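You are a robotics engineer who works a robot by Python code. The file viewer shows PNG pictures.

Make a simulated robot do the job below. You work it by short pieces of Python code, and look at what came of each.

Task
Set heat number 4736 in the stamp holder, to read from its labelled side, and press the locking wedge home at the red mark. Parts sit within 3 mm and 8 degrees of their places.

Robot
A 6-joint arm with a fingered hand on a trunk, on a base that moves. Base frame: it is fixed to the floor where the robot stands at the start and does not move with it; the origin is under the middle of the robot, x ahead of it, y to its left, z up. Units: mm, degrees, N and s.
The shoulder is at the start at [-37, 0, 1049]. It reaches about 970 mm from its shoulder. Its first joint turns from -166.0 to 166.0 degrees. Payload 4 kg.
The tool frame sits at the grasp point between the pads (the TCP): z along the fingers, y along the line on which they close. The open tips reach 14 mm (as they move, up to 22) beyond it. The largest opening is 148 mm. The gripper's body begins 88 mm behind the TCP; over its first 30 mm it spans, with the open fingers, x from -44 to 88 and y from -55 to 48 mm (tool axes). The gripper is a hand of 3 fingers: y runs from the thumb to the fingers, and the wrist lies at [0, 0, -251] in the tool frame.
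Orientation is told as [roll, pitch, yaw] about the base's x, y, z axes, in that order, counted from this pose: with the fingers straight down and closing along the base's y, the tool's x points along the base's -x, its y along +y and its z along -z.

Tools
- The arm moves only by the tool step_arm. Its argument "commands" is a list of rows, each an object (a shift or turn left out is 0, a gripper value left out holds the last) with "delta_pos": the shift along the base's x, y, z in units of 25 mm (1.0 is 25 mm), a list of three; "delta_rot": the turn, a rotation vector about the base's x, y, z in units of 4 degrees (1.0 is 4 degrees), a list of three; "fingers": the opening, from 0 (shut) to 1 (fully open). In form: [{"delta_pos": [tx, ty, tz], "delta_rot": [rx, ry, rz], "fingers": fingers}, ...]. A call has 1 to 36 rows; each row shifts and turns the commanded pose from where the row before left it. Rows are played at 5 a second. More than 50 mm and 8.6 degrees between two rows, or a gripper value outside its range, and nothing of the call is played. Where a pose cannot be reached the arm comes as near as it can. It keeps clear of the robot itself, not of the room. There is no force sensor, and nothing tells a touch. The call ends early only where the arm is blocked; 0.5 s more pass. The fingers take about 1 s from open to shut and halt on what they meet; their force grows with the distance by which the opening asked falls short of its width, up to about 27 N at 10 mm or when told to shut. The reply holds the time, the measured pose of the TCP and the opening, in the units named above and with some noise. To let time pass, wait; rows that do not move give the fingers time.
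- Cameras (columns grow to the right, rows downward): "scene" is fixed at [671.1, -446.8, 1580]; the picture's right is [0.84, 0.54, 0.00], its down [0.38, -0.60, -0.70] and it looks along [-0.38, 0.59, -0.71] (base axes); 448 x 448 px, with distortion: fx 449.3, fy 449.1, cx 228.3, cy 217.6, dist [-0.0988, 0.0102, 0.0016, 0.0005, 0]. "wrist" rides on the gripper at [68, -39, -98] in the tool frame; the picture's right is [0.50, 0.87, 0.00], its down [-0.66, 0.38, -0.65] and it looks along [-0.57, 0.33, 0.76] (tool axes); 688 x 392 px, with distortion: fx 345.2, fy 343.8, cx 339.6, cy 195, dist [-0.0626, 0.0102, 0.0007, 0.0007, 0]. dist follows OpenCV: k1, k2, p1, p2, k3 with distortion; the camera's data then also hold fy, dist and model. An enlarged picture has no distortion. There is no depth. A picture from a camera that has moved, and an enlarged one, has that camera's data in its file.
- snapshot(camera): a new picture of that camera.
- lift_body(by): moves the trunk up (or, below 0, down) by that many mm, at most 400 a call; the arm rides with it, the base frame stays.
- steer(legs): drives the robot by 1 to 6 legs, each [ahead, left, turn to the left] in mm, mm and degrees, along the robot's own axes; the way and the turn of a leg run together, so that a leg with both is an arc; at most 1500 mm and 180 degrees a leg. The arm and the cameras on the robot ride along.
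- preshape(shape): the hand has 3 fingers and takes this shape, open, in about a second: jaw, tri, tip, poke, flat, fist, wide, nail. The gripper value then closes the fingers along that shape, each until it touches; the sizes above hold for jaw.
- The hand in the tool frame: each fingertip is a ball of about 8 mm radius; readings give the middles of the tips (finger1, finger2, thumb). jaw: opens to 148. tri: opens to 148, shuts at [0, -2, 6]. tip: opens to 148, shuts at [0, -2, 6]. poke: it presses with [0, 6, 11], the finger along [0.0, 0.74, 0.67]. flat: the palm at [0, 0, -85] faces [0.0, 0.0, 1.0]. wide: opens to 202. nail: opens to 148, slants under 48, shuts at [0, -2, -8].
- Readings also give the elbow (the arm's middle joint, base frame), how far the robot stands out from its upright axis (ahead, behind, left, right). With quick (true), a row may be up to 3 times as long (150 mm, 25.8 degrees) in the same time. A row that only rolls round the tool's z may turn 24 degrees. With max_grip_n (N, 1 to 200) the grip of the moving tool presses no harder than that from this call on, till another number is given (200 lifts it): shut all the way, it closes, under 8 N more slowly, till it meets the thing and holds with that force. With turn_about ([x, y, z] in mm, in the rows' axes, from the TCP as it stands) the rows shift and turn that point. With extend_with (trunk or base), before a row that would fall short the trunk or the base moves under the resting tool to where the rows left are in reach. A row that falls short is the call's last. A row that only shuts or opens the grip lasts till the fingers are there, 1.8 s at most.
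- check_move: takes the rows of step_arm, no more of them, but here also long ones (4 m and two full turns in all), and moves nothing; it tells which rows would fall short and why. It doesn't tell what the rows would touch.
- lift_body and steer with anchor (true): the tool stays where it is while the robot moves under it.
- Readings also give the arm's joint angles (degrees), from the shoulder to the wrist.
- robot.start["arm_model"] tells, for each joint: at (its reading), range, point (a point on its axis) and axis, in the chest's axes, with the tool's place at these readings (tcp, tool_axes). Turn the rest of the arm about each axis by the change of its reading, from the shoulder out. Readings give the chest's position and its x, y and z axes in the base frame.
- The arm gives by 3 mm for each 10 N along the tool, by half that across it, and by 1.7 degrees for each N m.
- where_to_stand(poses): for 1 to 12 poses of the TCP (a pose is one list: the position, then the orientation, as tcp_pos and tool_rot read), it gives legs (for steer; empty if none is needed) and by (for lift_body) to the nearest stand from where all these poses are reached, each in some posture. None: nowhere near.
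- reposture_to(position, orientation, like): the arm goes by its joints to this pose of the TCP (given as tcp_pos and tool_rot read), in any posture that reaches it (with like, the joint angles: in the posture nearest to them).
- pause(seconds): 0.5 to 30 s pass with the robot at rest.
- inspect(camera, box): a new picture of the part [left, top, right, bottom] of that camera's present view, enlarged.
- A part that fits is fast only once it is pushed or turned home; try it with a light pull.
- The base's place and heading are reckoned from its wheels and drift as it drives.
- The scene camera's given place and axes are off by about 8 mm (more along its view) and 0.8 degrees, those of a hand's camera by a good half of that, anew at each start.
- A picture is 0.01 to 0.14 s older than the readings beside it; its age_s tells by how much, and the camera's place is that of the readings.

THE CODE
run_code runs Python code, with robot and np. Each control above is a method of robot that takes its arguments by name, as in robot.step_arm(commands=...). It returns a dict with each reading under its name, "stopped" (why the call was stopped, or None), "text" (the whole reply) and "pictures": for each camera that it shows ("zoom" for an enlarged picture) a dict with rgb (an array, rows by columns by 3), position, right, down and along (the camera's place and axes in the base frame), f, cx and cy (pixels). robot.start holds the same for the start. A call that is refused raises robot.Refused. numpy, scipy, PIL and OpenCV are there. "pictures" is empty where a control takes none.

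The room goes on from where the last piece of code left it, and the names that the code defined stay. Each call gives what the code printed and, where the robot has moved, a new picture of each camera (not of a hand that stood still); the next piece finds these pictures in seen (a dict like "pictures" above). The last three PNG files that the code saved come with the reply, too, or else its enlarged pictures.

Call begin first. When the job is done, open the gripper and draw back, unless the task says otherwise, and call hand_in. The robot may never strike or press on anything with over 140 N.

Request:
begin()

```text
The code runs in /workdir/runs/start0.
clock: 0.0
tcp_pos: [380.4, 236.0, 1176.3]
tool_rot: [0.1, 0.0, 0.1]
grip_width: 147.8
shape: jaw
fingertips: [[71.0, 40.4, 6.0], [-71.4, 40.6, 6.5], [0.3, -81.6, 6.1]]
joint angles: [-34.4, 6.1, 0.0, 77.0, -5.8, 88.3, -55.8]
elbow: [92.5, 43.2, 1401.2]
trunk travel left (down, up): [-200.0, 117.0]
robot x, y, heading: [-0.5, -1.6, 0.0]
stands out: [463.0, 309.0, 355.0, 260.0]
chest position: [-67.4, 1.3, 1053.5]
chest axes: [[0.9839, 0.0, -0.1789], [0.0, 1.0, 0.0], [0.1789, 0.0, 0.9839]]
at 0 s; pictures: scene, wrist
```

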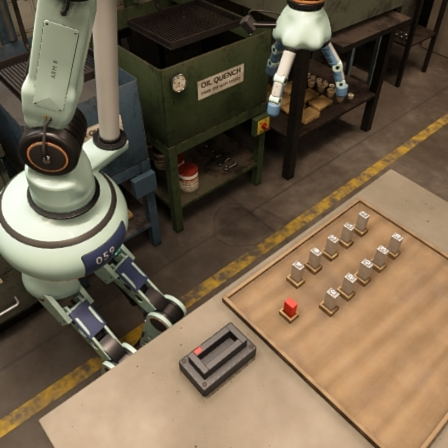

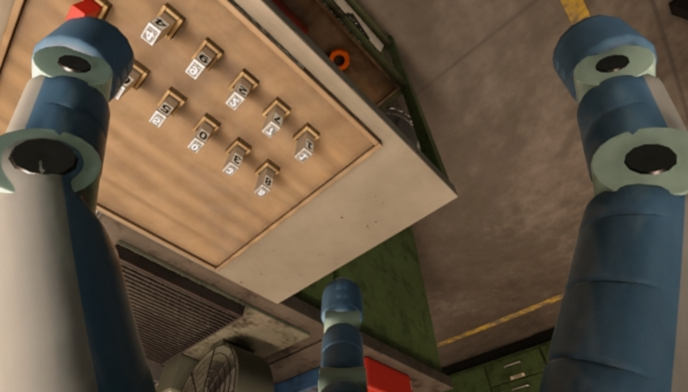

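```python
from PIL import Image
import json
print({k:v for k,v in robot.start.items() if k not in('pictures','text')})
for k,v in robot.start['pictures'].items(): print(k,{a:b for a,b in v.items() if a!='rgb'})
r=robot.inspect(camera='scene',box=[170,310,270,410]); Image.fromarray(r['pictures']['zoom']['rgb']).save('a.png')
print({a:b for a,b in r['pictures']['zoom'].items() if a!='rgb'}, r['pictures']['zoom']['rgb'].shape)
r=robot.inspect(camera='scene',box=[270,195,410,335]); Image.fromarray(r['pictures']['zoom']['rgb']).save('b.png')
r=robot.inspect(camera='wrist',box=[60,0,340,210]); Image.fromarray(r['pictures']['zoom']['rgb']).save('c.png')
```

```text
{'stopped': None, 'clock': 0.0, 'tcp_pos': [380.4, 236.0, 1176.3], 'tool_rot': [0.1, 0.0, 0.1], 'grip_width': 147.8, 'shape': 'jaw', 'fingertips': [[71.0, 40.4, 6.0], [-71.4, 40.6, 6.5], [0.3, -81.6, 6.1]], 'joint angles': [-34.4, 6.1, 0.0, 77.0, -5.8, 88.3, -55.8], 'elbow': [92.5, 43.2, 1401.2], 'trunk travel left (down, up)': [-200.0, 117.0], 'robot x, y, heading': [-0.5, -1.6, 0.0], 'stands out': [463.0, 309.0, 355.0, 260.0], 'chest position': [-67.4, 1.3, 1053.5], 'chest axes': [[0.9839, 0.0, -0.1789], [0.0, 1.0, 0.0], [0.1789, 0.0, 0.9839]], 'arm_model': {'at': [-34.44, 6.13, 0.0, 77.05, -5.81, 88.3, -55.82], 'range': [[-164.0, 164.0], [-84.0, 118.0], [0.0, 0.0], [2.0, 147.0], [-164.0, 164.0], [-115.0, 115.0], [-172.0, 172.0]], 'point': [[30.0, 0.0, -167.5], [30.0, 0.0, 0.0], [39.9, 6.8, 111.7], [94.1, 44.0, 368.2], [181.0, 103.5, 419.1], [373.4, 235.5, 447.0], [385.9, 235.5, 378.2]], 'axis': [[0.0, 0.0, -1.0], [-0.5656, 0.8247, 0.0], [0.0, 0.0, 0.0], [-0.5656, 0.8247, 0.0], [0.8189, 0.5616, 0.1188], [-0.5528, 0.8273, -0.1005], [0.1789, 0.0001, -0.9839]], 'slides': [False, False, False, False, False, False, False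], 'tcp': [418.2, 235.5, 200.4], 'tool_axes': [[-0.9839, 0.0, -0.1789], [0.0, 1.0, 0.0001], [0.1789, 0.0001, -0.9839]]}}
scene {'position': array([ 671.1, -446.8, 1580. ]), 'right': array([0.8419, 0.5397, 0.    ]), 'down': array([ 0.3828, -0.5971, -0.705 ]), 'along': array([-0.3805,  0.5935, -0.7092]), 'f': 449.3, 'cx': 228.3, 'cy': 217.6, 'fy': 449.1, 'dist': array([-0.0988,  0.0102,  0.0016,  0.0005,  0.    ]), 'model': 'radial', 'age_s': 0.038}
wrist {'position': array([ 313. ,  195.8, 1275.3]), 'right': array([-4.998e-01,  8.661e-01,  4.000e-04]), 'down': array([0.6548, 0.3775, 0.6548]), 'along': array([ 0.5669,  0.3276, -0.7558]), 'f': 345.2, 'cx': 339.6, 'cy': 195.0, 'fy': 343.8, 'dist': array([-0.0626,  0.0102,  0.0007,  0.0007,  0.    ]), 'model': 'radial', 'age_s': 0.024}
{'position': array([ 671.1, -446.8, 1580. ]), 'right': array([0.8419, 0.5397, 0.    ]), 'down': array([ 0.3828, -0.5971, -0.705 ]), 'along': array([-0.3805,  0.5935, -0.7092]), 'f': 1948.2, 'cx': 260.9, 'cy': -402.1, 'age_s': 0.038} (448, 448, 3)
at 0 s; pictures: a.png, b.png, c.png
```

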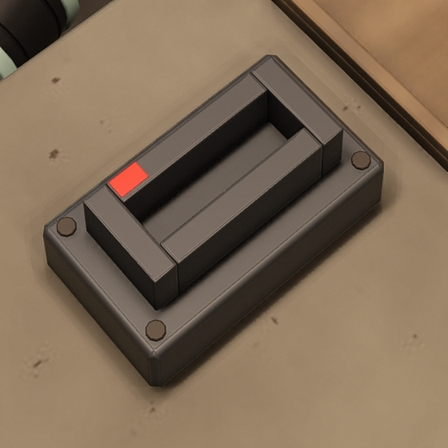

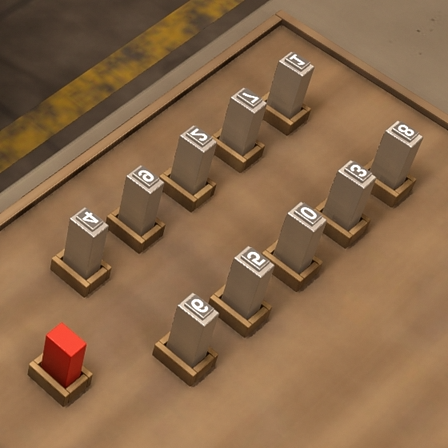

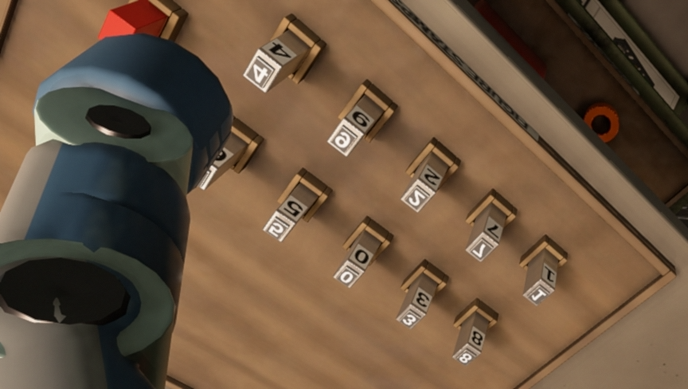

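```python
import cv2
from scipy.spatial.transform import Rotation as Rot
def ray(c,u,v):
    fy=c.get('fy',c['f'])
    K=np.array([[c['f'],0,c['cx']],[0,fy,c['cy']],[0,0,1]],float)
    if 'dist' in c and c['dist'] is not None:
        p=cv2.undistortPoints(np.array([[[u,v]]],float),K,np.array(c['dist'],float))[0,0]
    else: p=[(u-c['cx'])/c['f'],(v-c['cy'])/fy]
    d=np.array(c['right'])*p[0]+np.array(c['down'])*p[1]+np.array(c['along'])
    return np.array(c['position'],float),d/np.linalg.norm(d)
def onz(c,u,v,z):
    o,d=ray(c,u,v); return o+d*(z-o[2])/d[2]
def tri(rays):
    A=np.zeros((3,3));b=np.zeros(3)
    for o,d in rays:
        M=np.eye(3)-np.outer(d,d);A+=M;b+=M@o
    p=np.linalg.solve(A,b)
    return p,[float(np.linalg.norm(np.cross(p-o,d))) for o,d in rays]
def proj(c,P):
    P=np.atleast_2d(np.array(P,float))-np.array(c['position'])
    x=P@np.array(c['right']);y=P@np.array(c['down']);z=P@np.array(c['along'])
    x=x/z;y=y/z
    if 'dist' in c and c['dist'] is not None:
        k1,k2,p1,p2,k3=c['dist'];r2=x*x+y*y;g=1+k1*r2+k2*r2*r2+k3*r2**3
        x,y=x*g+2*p1*x*y+p2*(r2+2*x*x),y*g+p1*(r2+2*y*y)+2*p2*x*y
    return np.stack([c['cx']+c['f']*x,c['cy']+c.get('fy',c['f'])*y],1)
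S0=robot.start['pictures']['scene'];W0=robot.start['pictures']['wrist']
zs=robot.inspect(camera='scene',box=[270,195,410,335])['pictures']['zoom']
zw=robot.inspect(camera='wrist',box=[60,0,340,210])['pictures']['zoom']
np.set_printoptions(precision=1,suppress=True)
pairs={'4':((89,219),(261,72)),'6':((145,177),(344,138)),'2':((197,137),(417,195)),'7':((247,100),(481,247)),'1':((296,62),(539,292)),'5':((254,258),(278,228)),'0':((306,213),(348,274)),'3':((356,172),(410,316)),'8':((403,132),(466,355))}
for k,(a,b) in pairs.items(): print(k,*tri([ray(zs,*a),ray(zw,*b)]))
```

```text
4 [493.4  78.4 912.9] [0.31726328375494994, 0.317263283754695]
6 [507.8 128.3 912.3] [0.35558864341895274, 0.3555886434189658]
2 [521.6 178.4 911.5] [0.52338488504261, 0.5233848850427052]
7 [536.4 228.6 910.6] [1.1784623120419884, 1.1784623120418862]
1 [550.5 280.  910.6] [0.6567747391515729, 0.656774739151756]
5 [589.7 105.2 912.9] [0.9169079371855581, 0.9169079371855022]
0 [603.3 155.3 912.3] [0.6776640616073805, 0.6776640616072914]
3 [618.  205.2 911.3] [0.7560405247877682, 0.7560405247878321]
8 [632.5 255.6 911.4] [1.3085849589857945, 1.3085849589856067]
at 0 s; pictures: 005_zoom.png, 006_zoom.png
```

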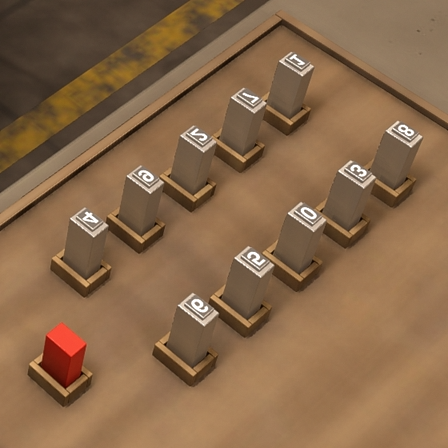

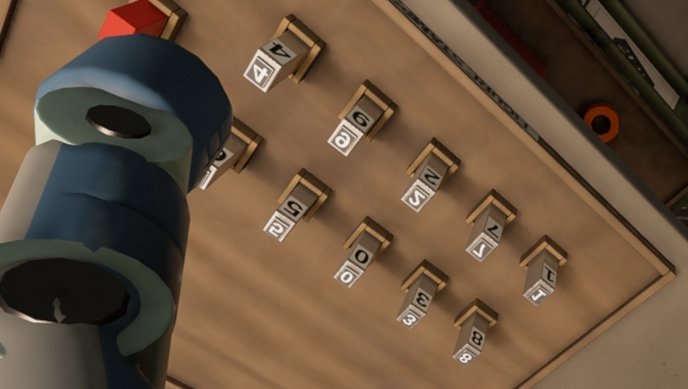

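```python
zh=robot.inspect(camera='scene',box=[170,310,270,410])['pictures']['zoom']
for z in (860,880):
    print(z,[onz(zh,*p,z) for p in [(85,203),(155,278),(342,127),(268,62),(128,179)]])
print(onz(zs,65,340,900))
R0=np.diag([-1.,1,-1])
def Rm(rpy): return Rot.from_euler('xyz',rpy,degrees=True).as_matrix()@R0
state={'r':robot.start}
def rows_to(p0,Ra,p1,Rb,step=25,astep=6,f=None):
    dp=np.array(p1,float)-p0
    rv=Rot.from_matrix(Rb@Ra.T).as_rotvec(degrees=True)
    n=int(max(1,np.ceil(np.linalg.norm(dp)/step),np.ceil(np.linalg.norm(rv)/astep)))
    rows=[]
    for i in range(n):
        d={'delta_pos':(dp/n/25).tolist(),'delta_rot':(rv/n/4).tolist()}
        if f is not None: d['fingers']=f
        rows.append(d)
    return rows
def show(r):
    print('t',r['clock'],'pos',r['tcp_pos'],'rot',r['tool_rot'],'w',r['grip_width'],'stop',r['stopped'],'\n  tips',r['fingertips'],'j',r['joint angles'])
def go(p,rpy=None,step=25,astep=6,f=None,quiet=False,**kw):
    r=state['r']
    Ra=Rm(r['tool_rot']);Rb=Ra if rpy is None else Rm(rpy)
    rows=rows_to(np.array(r['tcp_pos']),Ra,p,Rb,step,astep,f)
    while rows:
        r=robot.step_arm(commands=rows[:36],**kw);rows=rows[36:];state['r']=r
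        if r['stopped']: break
    if not quiet: show(r)
    return r
def chk(p,rpy):
    r=state['r']
    print(robot.check_move(commands=rows_to(np.array(r['tcp_pos']),Rm(r['tool_rot']),p,Rm(rpy),50,8))['text'])
chk([380,-150,1050],[0,0,-30])
```

```text
860 [array([ 409.2, -168.1,  860. ]), array([ 450.5, -178.7,  860. ]), array([478.1, -84. , 860. ]), array([436.1, -74.8, 860. ]), array([ 417.6, -150.4,  860. ])]
880 [array([ 416.5, -175.8,  880. ]), array([ 456.7, -186.1,  880. ]), array([483.4, -94.1, 880. ]), array([442.7, -85.1, 880. ]), array([ 424.6, -158.6,  880. ])]
[517.9   0.4 900. ]
every row is in reach
fingertips at the last pose, as now bent (base frame): [[340.0, -80.0, 1044.0], [463.0, -151.0, 1044.0], [340.0, -222.0, 1044.0]]
at 0 s; pictures: scene, wrist, 007_zoom.png
```

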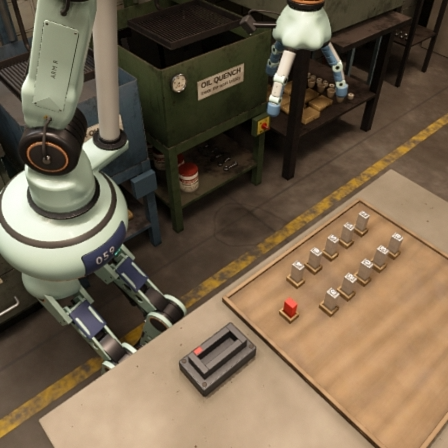

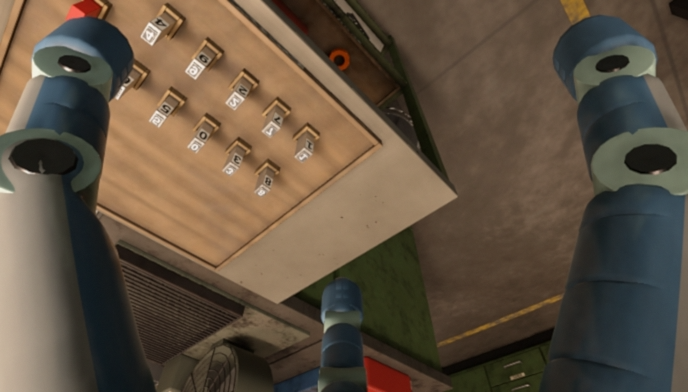

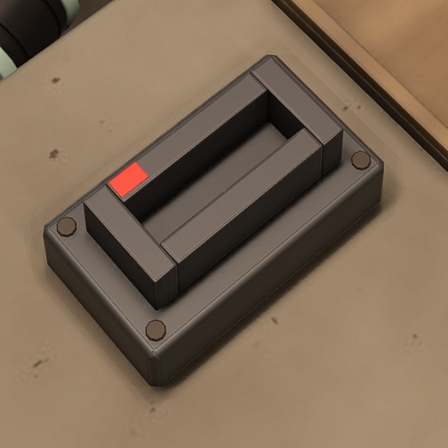

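```python
r=go([350,-108,1100],[0,0,-45],step=40,astep=8)
r=go([350,-108,990],[0,0,-45])
V={}
V['h1']=r['pictures']['wrist']
r2=robot.inspect(camera='wrist',box=[220,100,460,280]); Image.fromarray(r2['pictures']['zoom']['rgb']).save('a.png'); V['h1z']=r2['pictures']['zoom']
```

```text
t 2.3 pos [348.7, -108.9, 1098.6] rot [0.4, 0.1, -45.2] w 147.8 stop None 
  tips [[71.0, 40.4, 6.0], [-71.4, 40.6, 6.5], [0.3, -81.6, 6.1]] j [18.9, -6.2, 0.0, 104.4, 3.9, 72.2, -64.6]
t 3.8 pos [350.4, -107.2, 991.0] rot [-0.6, -0.1, -44.9] w 147.8 stop None 
  tips [[71.0, 40.4, 6.0], [-71.4, 40.6, 6.5], [0.3, -81.6, 6.1]] j [16.8, -0.3, 0.0, 116.0, 2.9, 54.6, -63.2]
Traceback (most recent call last):
  File "code4", line 5, in <module>
    V['h1']=r['pictures']['wrist']
            ~~~~~~~~~~~~~^^^^^^^^^
KeyError: 'wrist'
at 4 s; pictures: scene, wrist
```

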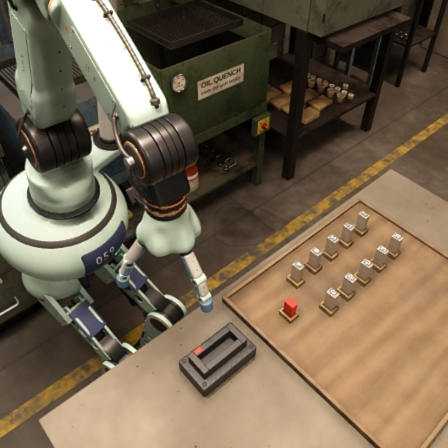

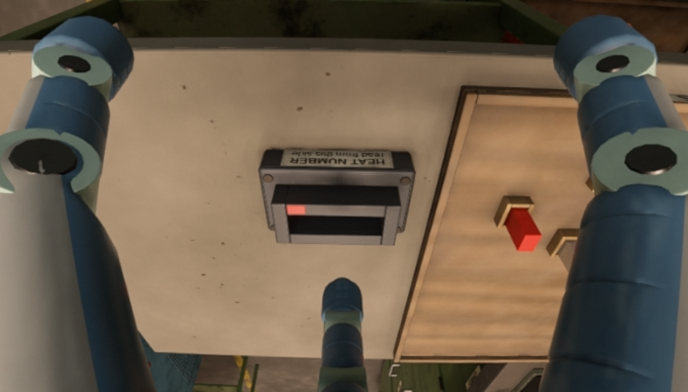

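```python
V={}
def snap(name=None,cam='wrist'):
    c=robot.snapshot(camera=cam)['pictures'][cam]
    if name: V[name]=c
    return c
def zoom(name,box,cam='wrist',flip=False):
    c=robot.inspect(camera=cam,box=[int(b) for b in box])['pictures']['zoom'];V[name]=c
    im=c['rgb']
    Image.fromarray(im[::-1,::-1] if flip else im).save(name+'.png');return c
snap('h1')
zoom('h1z',[240,135,440,255]);zoom('w1z',[470,180,610,280]);zoom('h1f',[240,135,440,255],flip=True)
```

```text
at 4 s; pictures: h1z.png, w1z.png, h1f.png
```

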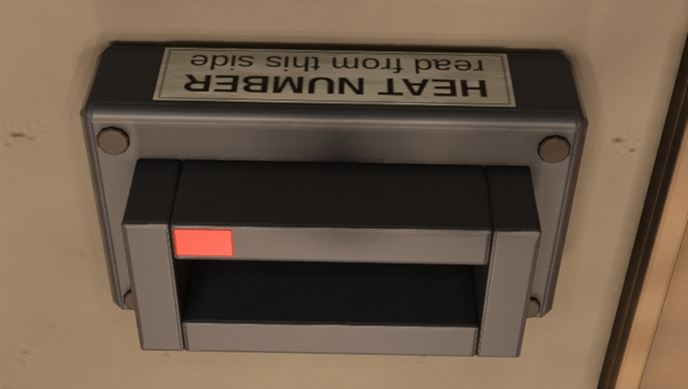

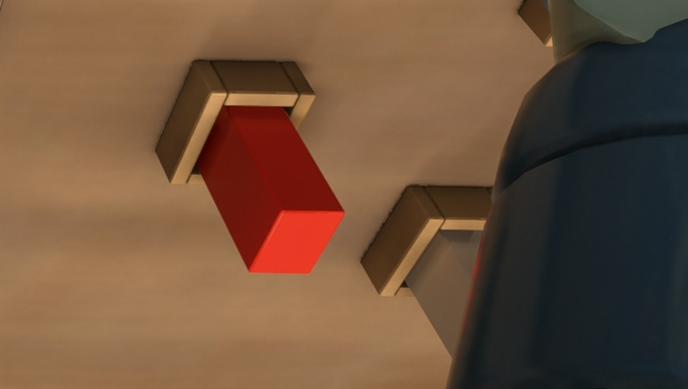

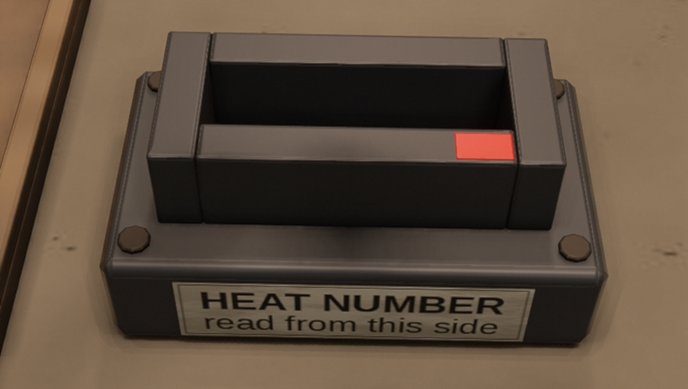

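```python
def grip(f,n=1,quiet=False,**kw):
    r=robot.step_arm(commands=[{'fingers':f}]*n,**kw);state['r']=r
    if not quiet: print('f',round(f,3),'w',r['grip_width'],r['fingertips'],r['tcp_pos'])
    return r
ims=[]
for sh in ['jaw','tip','nail']:
    r=robot.preshape(shape=sh);state['r']=r;print(sh,r['fingertips'],r['grip_width'])
    for f in (0.4,0.25,0.14,0.0):
        grip(f)
        if f==0.14: c=snap('p'+sh);Image.fromarray(c['rgb']).save(sh+'.png')
    grip(1.0)
```

```text
jaw [[71.0, 40.4, 6.0], [-71.4, 40.6, 6.5], [0.3, -81.6, 6.1]] 147.8
f 0.4 w 56.1 [[30.2, 18.2, 5.4], [-31.2, 17.7, 6.5], [0.2, -36.0, 6.7]] [350.2, -107.1, 990.9]
f 0.25 w 35.8 [[21.6, 12.1, 5.5], [-21.1, 12.8, 4.4], [0.0, -24.4, 5.2]] [350.2, -107.1, 990.9]
f 0.14 w 21.0 [[10.2, 5.6, 2.3], [-9.2, 5.9, 1.8], [0.2, -11.8, 3.3]] [350.2, -107.1, 990.9]
f 0.0 w 0.0 [[6.1, 4.0, 5.8], [-4.8, 3.8, 5.9], [-0.6, -5.2, 5.7]] [350.2, -107.1, 990.9]
f 1.0 w 146.9 [[70.8, 41.3, 5.9], [-70.3, 40.9, 6.6], [-0.1, -82.1, 6.2]] [350.2, -107.1, 990.9]
tip [[70.8, 41.3, 5.9], [-70.3, 40.9, 6.6], [-0.1, -82.1, 6.2]] 146.7
f 0.4 w 57.6 [[31.8, 18.9, 5.5], [-31.5, 18.0, 5.6], [0.2, -37.6, 6.5]] [350.2, -107.1, 990.9]
f 0.25 w 37.0 [[19.9, 11.6, 4.6], [-20.1, 11.2, 4.9], [0.2, -25.1, 4.8]] [350.2, -107.1, 990.9]
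f 0.14 w 19.0 [[5.9, 4.2, 1.5], [-8.1, 3.6, 0.8], [0.1, -10.2, 2.1]] [350.2, -107.1, 990.9]
f 0.0 w 0.0 [[5.3, 3.8, 5.8], [-5.7, 4.0, 5.8], [0.2, -4.6, 5.2]] [350.2, -107.1, 990.9]
f 1.0 w 148.3 [[70.9, 40.8, 5.9], [-71.2, 40.7, 6.0], [-0.1, -82.3, 6.0]] [350.2, -107.1, 990.9]
nail [[70.9, 40.8, 5.9], [-71.2, 40.7, 6.0], [0.1, -81.9, 6.2]] 148.3
f 0.4 w 56.7 [[32.3, 18.3, -1.6], [-31.5, 17.6, -2.8], [-0.1, -36.8, -1.3]] [350.2, -107.1, 990.9]
f 0.25 w 36.4 [[23.1, 13.4, -9.4], [-22.6, 12.9, -8.7], [-0.3, -27.4, -8.0]] [350.2, -107.1, 990.9]
f 0.14 w 20.2 [[14.9, 9.3, -8.6], [-15.5, 7.8, -9.1], [-0.1, -17.9, -8.1]] [350.2, -107.1, 990.9]
f 0.0 w 0.3 [[5.7, 4.0, -6.5], [-6.1, 4.5, -7.7], [0.2, -6.6, -7.4]] [350.2, -107.1, 990.9]
f 1.0 w 147.4 [[71.2, 41.2, 6.1], [-71.0, 40.3, 5.7], [0.1, -81.2, 6.2]] [350.2, -107.1, 990.9]
at 28 s; pictures: scene, wrist, jaw.png, tip.png, nail.png
```

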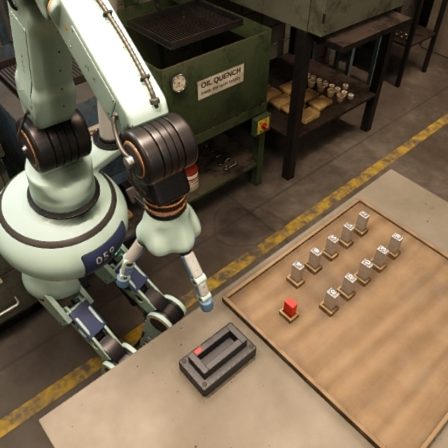

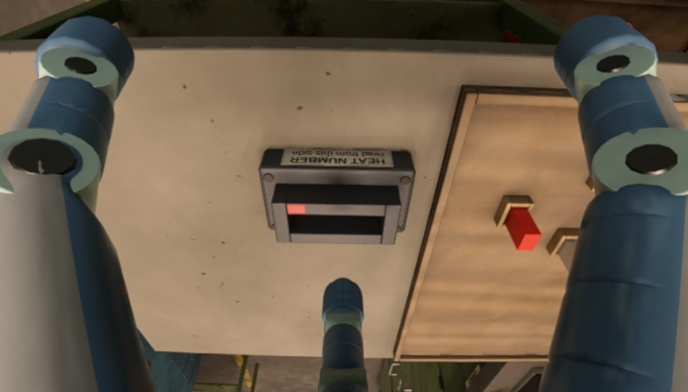

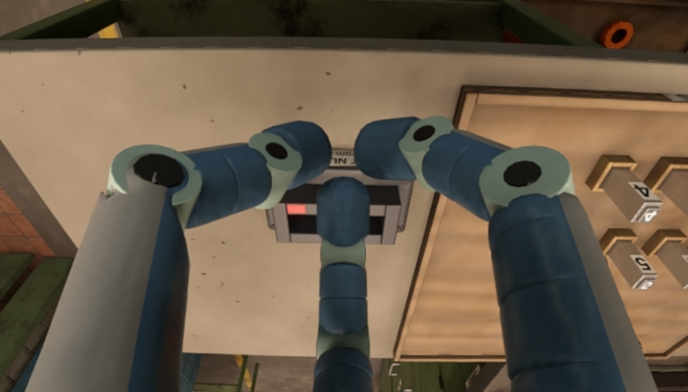

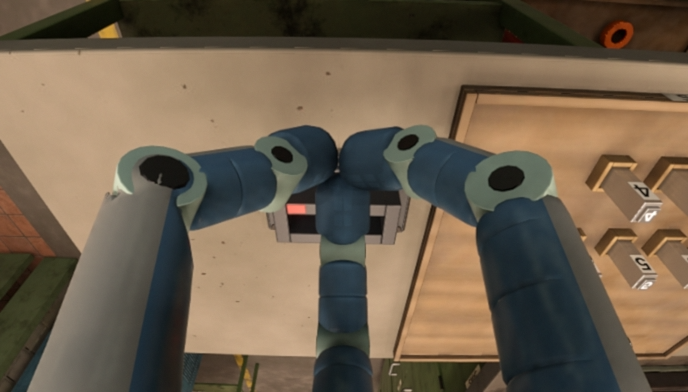

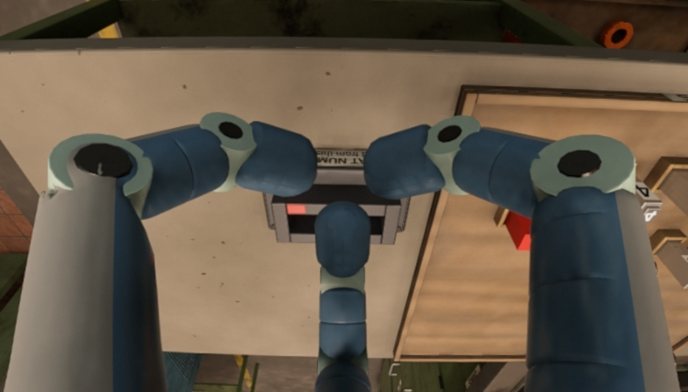

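```python
r=robot.preshape(shape='jaw');state['r']=r
def campose(target,az,dist=200):
    # TCP pose (vertical tool) so the camera, at azimuth az, looks at target from dist
    yaw=az-30;R=Rm([0,0,yaw])
    al=R@np.array([-0.567,0.3276,0.7558])
    return np.array(target)-al*dist-R@np.array([68,-39,-98.]),[0,0,yaw]
def zoomat(name,P,half=90,flip=False):
    c=snap(name+'_f');u,v=proj(c,P)[0]
    hw=half;hh=half*392/688
    u=min(max(u,hw),688-hw);v=min(max(v,hh),392-hh)
    return zoom(name,[u-hw,v-hh,u+hw,v+hh],flip=flip)
H=np.array([450,-135,885.])
for az in (75,-105):
    p,o=campose(H,az,230);print(p,o);chk(p,o)
p,o=campose(H,75,230);go(p,o,astep=8)
zoomat('h2',H,110)
p,o=campose(H,-15,230);go(p,o,astep=8)
zoomat('h3',H,110)
p,o=campose(H,-105,230);go(p,o,astep=8)
zoomat('h4',H,110)
```

```text
[ 431.6 -204.8  960.8] [0, 0, 45]
every row is in reach
fingertips at the last pose, as now bent (base frame): [[354.0, -226.0, 955.0], [454.0, -125.0, 955.0], [491.0, -262.0, 955.0]]
[468.4 -65.2 960.8] [0, 0, -135]
every row is in reach
fingertips at the last pose, as now bent (base frame): [[549.0, -44.0, 955.0], [449.0, -144.0, 955.0], [412.0, -7.0, 955.0]]
t 31.9 pos [431.2, -205.9, 962.0] rot [0.0, 0.2, 45.3] w 148.1 stop None 
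  tips [[71.2, 41.2, 6.1], [-71.0, 40.3, 5.7], [0.1, -81.2, 6.2]] j [25.3, 17.1, 0.0, 96.1, 5.0, 57.6, -162.8]
t 34.6 pos [381.5, -115.8, 959.6] rot [0.2, -0.4, -45.4] w 148.1 stop None 
  tips [[71.2, 41.2, 6.1], [-71.0, 40.3, 5.7], [0.1, -81.2, 6.2]] j [16.8, 6.1, 0.0, 112.8, 3.7, 50.9, -63.6]
t 37.4 pos [468.2, -64.9, 961.8] rot [0.0, 0.0, -134.7] w 148.1 stop None 
  tips [[71.2, 41.2, 6.1], [-71.0, 40.3, 5.7], [0.1, -81.2, 6.2]] j [8.0, 16.0, 0.0, 96.8, 1.7, 57.2, 36.1]
at 37 s; pictures: scene, wrist, h2.png, h3.png, h4.png
```

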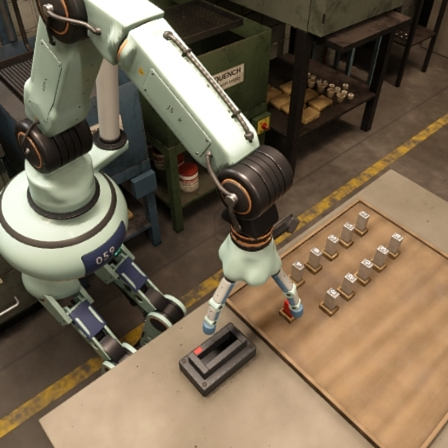

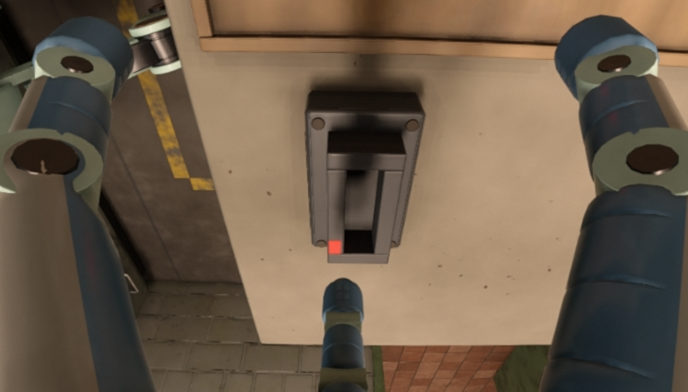

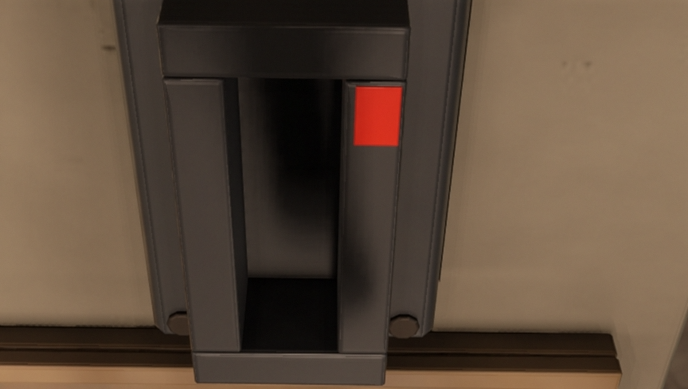

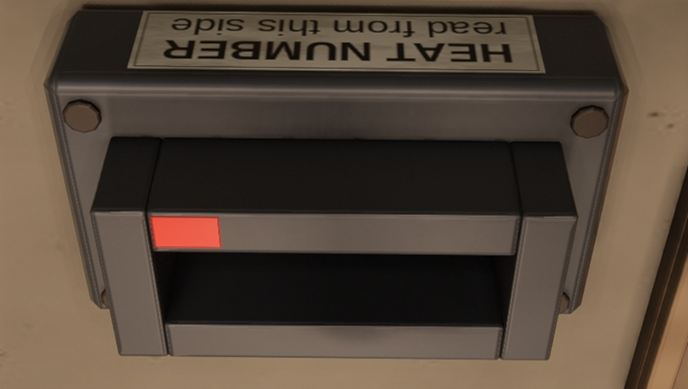

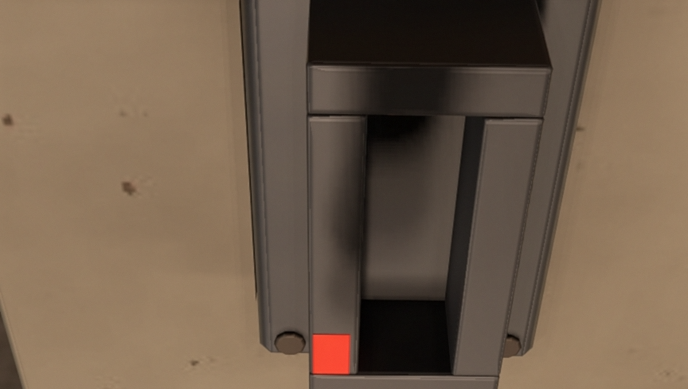

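```python
def redquad(c,seed,thr=None):
    im=c['rgb'].astype(float);s=im[...,0]-0.5*(im[...,1]+im[...,2])
    u,v=seed;val=np.median(s[v-3:v+4,u-3:u+4])
    up=cv2.resize(s,None,fx=4,fy=4,interpolation=cv2.INTER_CUBIC)
    m=(up>(thr or val*0.55)).astype(np.uint8)
    n,l=cv2.connectedComponents(m);m=(l==l[v*4,u*4]).astype(np.uint8)
    ct=max(cv2.findContours(m,cv2.RETR_EXTERNAL,cv2.CHAIN_APPROX_NONE)[0],key=len)[:,0].astype(float)
    for e in np.arange(2,80,2):
        q=cv2.approxPolyDP(ct.astype(np.float32),e,True)[:,0]
        if len(q)<=4:break
    L=[]
    for i in range(4):
        a,b=q[i],q[(i+1)%4];d=(b-a)/np.linalg.norm(b-a);t=(ct-a)@d/np.linalg.norm(b-a);nn=np.abs((ct-a)@[-d[1],d[0]])
        P=ct[(t>.2)&(t<.8)&(nn<12)];vx,vy,x0,y0=cv2.fitLine(P.astype(np.float32),cv2.DIST_L2,0,.01,.01).ravel();L.append(np.cross([x0,y0,1],[x0+vx*100,y0+vy*100,1]))
    out=[]
    for i in range(4):
        p=np.cross(L[i-1],L[i]);out.append((p[:2]/p[2]+.5)/4-.5)
    return np.array(out)
man={'h1z':[(174,229),(232,230),(233,256),(176,255)],'h3':[(151,217),(218,218),(220,247),(155,247)],'h2':[(402,88),(397,146),(353,145),(355,87)],'h4':[(313,373),(313,335),(350,335),(349,373)]}
obs={}
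for k,m in man.items():
    m=np.array(m);q=redquad(V[k],tuple(m.mean(0).astype(int)))
    for nm,p in zip('ABCD',m):
        obs.setdefault('r'+nm,{})[k]=q[np.argmin(np.linalg.norm(q-p,axis=1))]
obs['scrFR']={'h1z':(113,141),'h3':(81,116),'h4':(290,343)}
obs['scrFL']={'h1z':(554,149),'h3':(589,122),'h2':(403,326)}
for k,o in obs.items():
    p,e=tri([ray(V[n],*uv) for n,uv in o.items()]);print(k,p,np.array(e),{n:np.round(uv,1) for n,uv in o.items()})
for k in man: print(k,{a:b for a,b in V[k].items() if a!='rgb'})
```

```text
rA [ 431.1 -170.9  900.6] [1.1 0.3 0.7 1.4] {'h1z': array([172.6, 228.4]), 'h3': array([149.7, 215.9]), 'h2': array([401.3,  86.7]), 'h4': array([312.4, 373.5])}
rB [ 434.8 -157.8  900.5] [1.2 0.4 0.7 1.4] {'h1z': array([231.3, 229. ]), 'h3': array([217.9, 216.6]), 'h2': array([397.4, 145.4]), 'h4': array([312.4, 334.1])}
rC [ 442.8 -160.1  900.6] [1.  0.4 0.7 1.3] {'h1z': array([233.4, 256.1]), 'h3': array([221. , 247.6]), 'h2': array([353.5, 144.7]), 'h4': array([349.6, 334.1])}
rD [ 439.1 -173.1  900.6] [1.  0.4 0.7 1.3] {'h1z': array([175.7, 255.1]), 'h3': array([154.5, 246.9]), 'h2': array([355.7,  86.3]), 'h4': array([348.6, 373.7])}
scrFR [ 420.6 -186.   875.9] [1.1 0.1 1.2] {'h1z': array([113, 141]), 'h3': array([ 81, 116]), 'h4': array([290, 343])}
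scrFL [448.9 -81.7 876.8] [0.6 1.  0.4] {'h1z': array([554, 149]), 'h3': array([589, 122]), 'h2': array([403, 326])}
h1z {'position': array([ 275.5,  -86.3, 1087.7]), 'right': array([ 0.3,  1. , -0. ]), 'down': array([ 0.7, -0.2,  0.7]), 'along': array([ 0.6, -0.2, -0.8]), 'f': 1105.6, 'cx': 342.9, 'cy': 194.4, 'age_s': 0.046}
h3 {'position': array([ 305. ,  -94.4, 1058. ]), 'right': array([ 0.3,  1. , -0. ]), 'down': array([ 0.7, -0.2,  0.7]), 'along': array([ 0.6, -0.2, -0.8]), 'f': 1058.7, 'cx': 349.2, 'cy': 199.1, 'age_s': 0.031}
h2 {'position': array([ 413.9, -280.5, 1059.4]), 'right': array([-1. ,  0.3,  0. ]), 'down': array([0.2, 0.7, 0.7]), 'along': array([ 0.2,  0.6, -0.8]), 'f': 1059.4, 'cx': 336.7, 'cy': 195.9, 'age_s': 0.028}
h4 {'position': array([ 488.5,   10.4, 1058.3]), 'right': array([ 1. , -0.3, -0. ]), 'down': array([-0.2, -0.7,  0.7]), 'along': array([-0.2, -0.6, -0.8]), 'f': 1059.4, 'cx': 346.0, 'cy': 192.7, 'age_s': 0.035}
at 37 s; pictures: none, as the robot has not moved
```

```python
Wg=np.array([515,5,890.])
p,o=campose(Wg,-105,240);go(p,o,astep=8)
zoomat('w_c',Wg,70)
p,o=campose(Wg,-15,240);go(p,o,astep=8)
zoomat('w_a',Wg,70)
p,o=campose(Wg,60,240);go(p,o,astep=8)
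zoomat('w_b',Wg,70)
```

```text
t 39.2 pos [532.6, 81.3, 972.2] rot [-0.3, 0.2, -135.3] w 148.1 stop None 
  tips [[71.2, 41.2, 6.1], [-71.0, 40.3, 5.7], [0.1, -81.2, 6.2]] j [-8.6, 25.0, 0.0, 79.6, -1.2, 65.2, 54.1]
t 42.1 pos [442.9, 24.8, 974.3] rot [0.3, 0.2, -44.9] w 148.1 stop None 
  tips [[71.2, 41.2, 6.1], [-71.0, 40.3, 5.7], [0.1, -81.2, 6.2]] j [-3.0, 10.8, 0.0, 102.5, -0.2, 56.3, -42.0]
t 44.6 pos [475.0, -64.2, 972.6] rot [0.3, -0.1, 30.2] w 148.1 stop None 
  tips [[71.2, 41.2, 6.1], [-71.0, 40.3, 5.7], [0.1, -81.2, 6.2]] j [7.9, 16.0, 0.0, 94.6, 1.9, 59.2, -128.9]
at 45 s; pictures: scene, wrist, w_c.png, w_a.png, w_b.png
```

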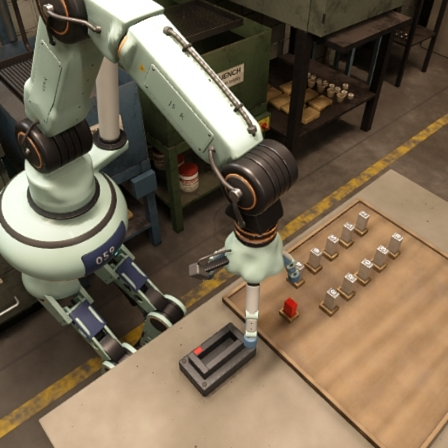

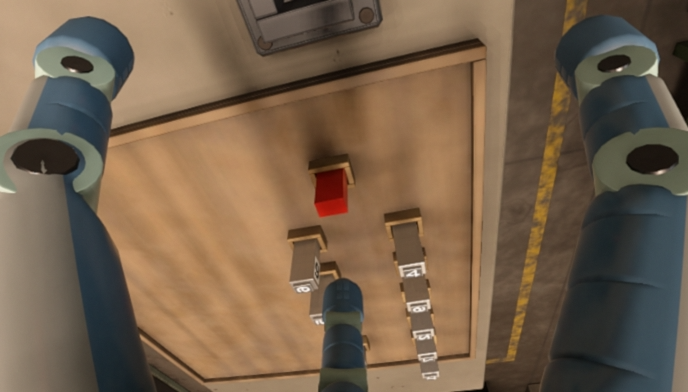

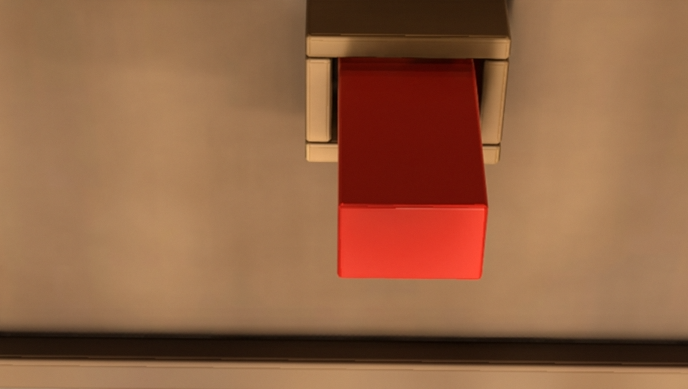

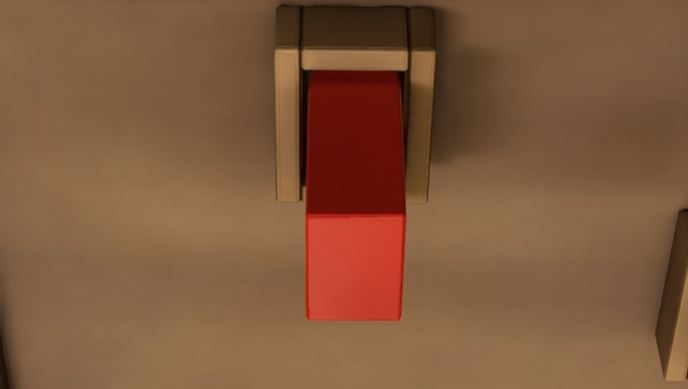

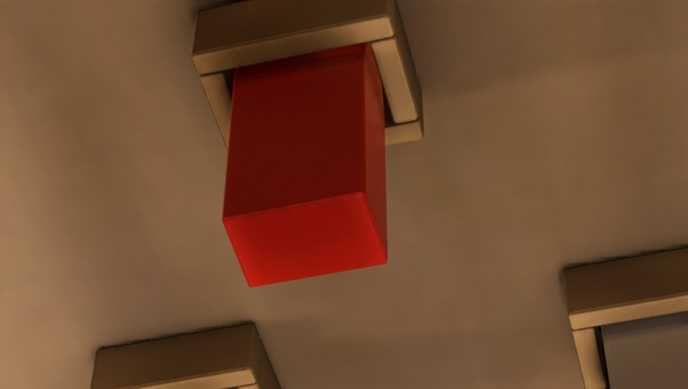

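```python
P=np.array([545,95,895.])
p,o=campose(P,-15,260);go(p,o,astep=8)
zoomat('s_a',P,150,flip=True)
zoomat('s46_a',[500,103,895],100)
P=np.array([575,215,895.])
p,o=campose(P,-15,260);go(p,o,astep=8)
zoomat('s_b',P,150,flip=True)
```

```text
t 47.0 pos [454.8, 119.3, 993.1] rot [-0.1, 0.0, -45.6] w 148.1 stop None 
  tips [[71.2, 41.2, 6.1], [-71.0, 40.3, 5.7], [0.1, -81.2, 6.2]] j [-15.0, 13.8, 0.0, 94.9, -3.2, 61.5, -28.3]
t 48.3 pos [488.0, 238.9, 995.3] rot [-0.3, -0.1, -44.8] w 148.1 stop None 
  tips [[71.2, 41.2, 6.1], [-71.0, 40.3, 5.7], [0.1, -81.2, 6.2]] j [-26.5, 25.0, 0.0, 77.2, -5.1, 69.0, -17.1]
at 48 s; pictures: scene, wrist, s_a.png, s46_a.png, s_b.png
```

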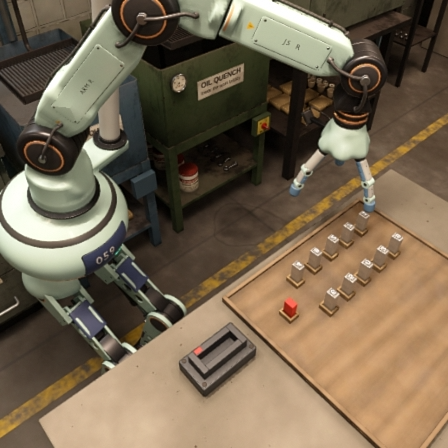

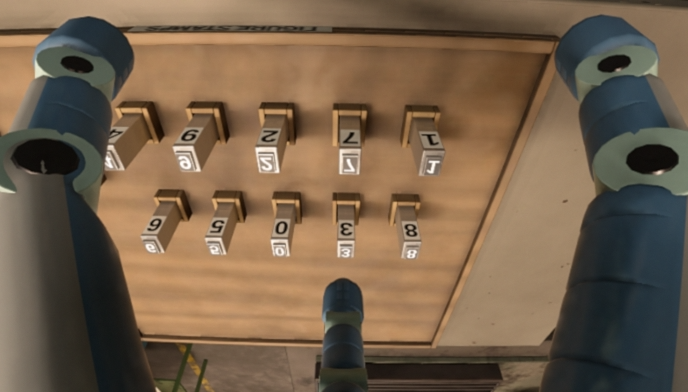

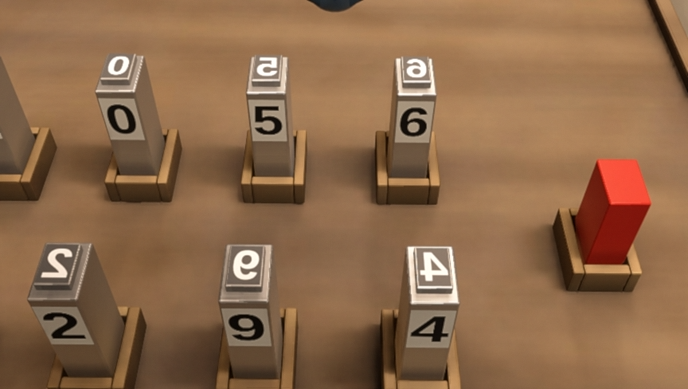

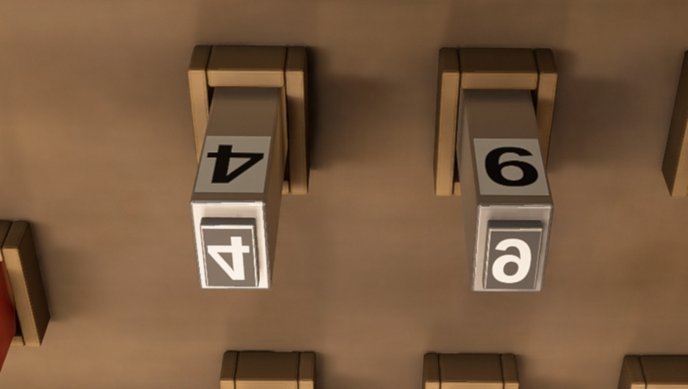

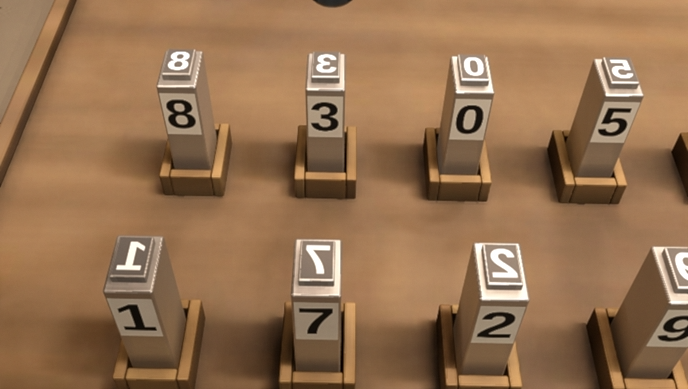

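```python
from scipy.optimize import least_squares
def addq(name,views):
    for k,m in views.items():
        for nm,p in zip('ABCD',m):
            if p is not None: obs.setdefault(name+nm,{})[k]=np.array(p,float)
# wedge top: A front-right, B front-left, C back-left, D back-right
addq('w',{'w_a':[(306,214),(406,214),(401,320),(306,320)],'w_c':[(338,278),(338,205),(488,205),(482,279)],'w_b':[(365,192),(387,263),(249,287),(222,218)],'w1z':[(280,211),(345,212),(311,274),(248,272)]})
# wedge socket top outer corners
addq('ws',{'w_a':[(274,48),(437,50),(428,202),(276,201)],'w_c':[(306,162),(306,37),(511,38),(499,163)],'w_b':[(388,16),(424,137),None,(191,55)],'w1z':[(211,92),(315,94),None,(170,183)]})
# holder outer top corners
addq('ho',{'h1z':[(121,223),(541,232),(520,356),(141,350)],'h3':[(91,211),(578,217),(550,360),(118,356)],'h2':[(410,28),(385,384),(195,383),(158,25)],'h4':[None,(307,66),(552,69),None]})
def camc(c,x):
    # apply mount correction x (camera-frame rotvec deg, camera-frame shift mm)
    M=np.stack([c['right'],c['down'],c['along']],1).astype(float)
    U,_,Vt=np.linalg.svd(M);M=U@Vt
    M2=M@Rot.from_rotvec(x[:3],degrees=True).as_matrix()
    d=dict(c);d['position']=np.array(c['position'])+M@x[3:6];d['right'],d['down'],d['along']=M2.T
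    return d
def ba(prior=1.0):
    keys=[k for k in obs if len(obs[k])>1]
    def res(x):
        out=[x[:3]/0.45*0.3*prior,x[3:]/4*0.3*prior]
        for k in keys:
            rs=[ray(camc(V[n],x),*uv) for n,uv in obs[k].items()]
            p,_=tri(rs)
            out+= [np.cross(p-o,d) for o,d in rs]
        return np.concatenate(out)
    s=least_squares(res,np.zeros(6));x=s.x
    pts={}
    for k in keys:
        p,e=tri([ray(camc(V[n],x),*uv) for n,uv in obs[k].items()]);pts[k]=p;print(k,p,np.array(e))
    print('x',np.round(x,2).tolist(),'sd',np.round(0.3*np.sqrt(np.diag(np.linalg.inv(s.jac.T@s.jac))),2).tolist())
    return x,pts
X,pts=ba()
```

```text
rA [ 431.2 -170.8  913.4] [0.3 0.3 0.7 0.5]
rB [ 434.9 -158.1  913.2] [0.5 0.2 0.7 0.4]
rC [ 442.8 -160.4  913.4] [0.3 0.2 0.5 0.4]
rD [ 439.  -173.1  913.5] [0.3 0.2 0.5 0.3]
scrFR [ 420.  -184.8  891.2] [0.1 0.3 0.3]
scrFL [449.7 -84.8 890.8] [1.1 0.3 1.3]
wA [510.2  -1.2 911.1] [0.7 0.9 0.3 0.1]
wB [513.9  11.8 911. ] [0.7 0.8 0.  0.1]
wC [533.1   6.5 911.3] [0.3 0.6 0.3 0.3]
wD [529.3  -6.6 911.3] [0.3 0.8 0.5 0.3]
wsA [503.9  -5.  880.8] [0.8 0.8 0.1 0.3]
wsB [510.6  17.7 880.5] [0.9 0.7 0.2 0.5]
wsC [539.1   9.9 881. ] [0.6 0.6]
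wsD [532.4 -13.1 880.9] [0.4 0.6 0.1 0.1]
hoA [ 427.7 -181.7  912.3] [0.5 0.2 0.3]
hoB [453.7 -91.  912.9] [0.9 0.2 0.8 0.1]
hoC [ 494.7 -102.6  913.2] [0.8 0.4 1.  0.8]
hoD [ 468.1 -193.8  913.8] [0.2 0.2 0.1]
x [-1.51, -0.69, -0.02, 1.31, 2.81, -1.98] sd [0.11, 0.12, 0.06, 0.47, 2.54, 2.87]
at 48 s; pictures: none, as the robot has not moved
```

```python
RM=np.array([[431.1,-170.9,905],[434.8,-157.8,905],[442.8,-160.1,905],[439.1,-173.1,905]])
def campose2(target,rpy,dist,uv=(0,0)):
    R=Rm(rpy);al=np.array([-0.567,0.3276,0.7558])+uv[0]*np.array([.5,.866,0])+uv[1]*np.array([-.655,.378,-.655]);al/=np.linalg.norm(al)
    return np.array(target)-R@al*dist-R@np.array([68,-39,-98.])
def rpyof(R): return Rot.from_matrix(R@R0.T).as_euler('xyz',degrees=True)
def tiltpose(az,t,s=0):
    # t>0: camera looks more steeply down
    R=Rot.from_euler('z',az,degrees=True).as_matrix()@Rot.from_euler('y',t,degrees=True).as_matrix()@Rot.from_euler('x',s,degrees=True).as_matrix()@Rm([0,0,-30])
    return rpyof(R)
def markview(name):
    c=zoomat(name,RM.mean(0),58)
    im=c['rgb'].astype(float);s=cv2.GaussianBlur(im[...,0]-0.5*(im[...,1]+im[...,2]),(0,0),4)
    v,u=np.unravel_index(np.argmax(s),s.shape)
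    m=s>s.max()*.7;n,l=cv2.connectedComponents(m.astype(np.uint8));vv,uu=np.nonzero(l==l[v,u])
    q=redquad(c,(int(uu.mean()),int(vv.mean())))
    pr=proj(c,RM);pr=pr-pr.mean(0)+q.mean(0)
    e=[]
    for nm,p in zip('ABCD',pr):
        i=np.argmin(np.linalg.norm(q-p,axis=1));obs['r'+nm][name]=q[i];e.append(np.linalg.norm(q[i]-p))
    print(name,q.mean(0),np.array(e))
cal=[(-15,25,0,230,(0,0)),(-15,0,0,340,(0,0)),(-15,0,0,250,(0,-0.38)),(-15,20,20,260,(0.25,0)),(-15,20,-20,260,(-0.25,0)),(-105,30,0,240,(0,0)),(-105,-10,0,330,(0,-.1)),(60,30,0,240,(0,0)),(60,-10,0,330,(0,-.1))]
plan=[]
for az,t,s,d,uv in cal:
    o=tiltpose(az,t,s);p=campose2(RM.mean(0),o,d,uv)
    tips=np.array([[71,41,14],[-71,41,14],[0,-82,14]])@Rm(o).T+p
    print(p,o,tips[:,2].min());plan.append((p,o))
```

```text
[ 404.6 -157.1 1004.2] [-13.1  21.5 -47.5] 956.9087910652472
[ 297.5 -128.4 1064. ] [  0.   0. -45.] 1049.9662954115622
[ 429.6 -163.8 1041.8] [  0.   0. -45.] 1027.7890361324085
[ 356.2 -238.2  996.1] [  6.9  27.2 -46.9] 955.714564320807
[403.3 -62.6 996.3] [-27.    7.8 -43.3] 955.9086603916884
[ 443.5 -139.8 1016.6] [ -16.1   25.7 -138.7] 963.4816060201427
[ 472.9  -30.3 1054.7] [   5.    -8.6 -135.4] 1033.7523493752506
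[ 423.9 -188.6 1016.6] [-16.1  25.7  26.3] 963.4816060201427
[ 367.3 -286.8 1054.7] [ 5.  -8.6 29.6] 1033.7523493752506
at 48 s; pictures: none, as the robot has not moved
```

```python
go([430,50,1040],[0,0,-45],step=40,quiet=True)
for i,(p,o) in enumerate(plan):
    cur=np.array(state['r']['tcp_pos'])
    r=go(p,o,step=30,astep=8,quiet=True)
    robot.pause(seconds=0.6)
    print(i,r['tcp_pos'],r['tool_rot'],r['stopped'])
    markview('c%d'%i)
X,pts=ba()
```

```text
0 [403.4, -156.3, 1004.2] [-12.9, 21.4, -47.7] None
c0 [359.3 166.8] [2.  1.5 1.6 1.2]
1 [297.8, -126.7, 1067.5] [-0.2, 0.0, -44.7] None
c1 [362.6 178.3] [0.8 1.  0.7 0.5]
2 [430.2, -166.1, 1038.1] [-0.4, 0.2, -44.7] None
c2 [366.8 169.8] [2.4 1.5 1.7 0.9]
3 [355.7, -238.4, 996.5] [7.3, 26.8, -47.1] None
c3 [358.2 169.1] [1.5 1.4 1.2 1.1]
4 [405.7, -62.0, 997.3] [-27.0, 7.8, -43.6] None
c4 [354.7 170.1] [1.6 1.5 0.8 0.7]
5 [441.6, -139.8, 1018.1] [-16.2, 25.8, -138.9] None
c5 [361.9 174.7] [1.6 1.8 1.3 1.3]
6 [472.7, -27.7, 1053.4] [4.9, -8.9, -135.2] None
c6 [354.7 170.8] [0.2 0.8 0.6 0.5]
7 [424.7, -190.9, 1015.4] [-16.0, 25.9, 26.5] None
c7 [364.9 169.6] [1.4 1.3 1.1 1.1]
8 [367.8, -287.7, 1055.4] [5.2, -8.7, 29.5] None
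c8 [364.2 181.5] [0.7 0.8 0.5 0.8]
rA [ 430.9 -170.6  905.3] [1.2 0.1 0.9 0.2 0.2 0.7 1.5 0.4 0.3 0.6 1.1 0.4 0.7]
rB [ 434.6 -158.   905.2] [1.2 0.  0.9 0.2 0.4 0.6 1.4 0.5 0.4 0.7 1.1 0.4 0.8]
rC [ 442.4 -160.2  905.3] [1.  0.2 0.8 0.3 0.4 0.8 1.3 0.5 0.3 0.6 1.2 0.4 0.7]
rD [ 438.7 -172.8  905.4] [1.1 0.2 0.8 0.3 0.3 0.8 1.4 0.4 0.3 0.5 1.1 0.4 0.7]
scrFR [ 419.9 -185.3  881.3] [0.4 0.4 0.1]
scrFL [449.8 -84.3 881.3] [1.3 0.3 0.9]
wA [510.1  -1.  902.4] [0.5 1.1 0.3 0.5]
wB [513.8  12.  902.4] [0.6 1.  0.3 0.6]
wC [533.1   6.7 902.4] [0.3 1.  0.5 0.9]
wD [529.3  -6.4 902.4] [0.2 1.1 0.4 0.8]
wsA [503.8  -4.5 871.3] [0.6 1.1 0.3 0.7]
wsB [510.5  18.2 871.1] [0.7 1.1 0.3 0.5]
wsC [539.4   9.9 871.1] [0.9 0.9]
wsD [532.5 -12.8 871.1] [0.4 1.1 0.3 1. ]
hoA [ 427.2 -181.7  904.1] [1.  0.3 0.8]
hoB [453.6 -91.  904.4] [1.1 0.6 0.6 0.3]
hoC [ 494.8 -102.7  904.4] [1.4 0.7 1.  0.5]
hoD [ 468.  -193.8  904.8] [1.  0.5 0.7]
x [-0.33, -0.56, 0.14, 0.85, 1.73, 2.69] sd [0.05, 0.05, 0.04, 0.2, 0.22, 0.27]
at 74 s; pictures: scene, wrist, c6.png, c7.png, c8.png
```

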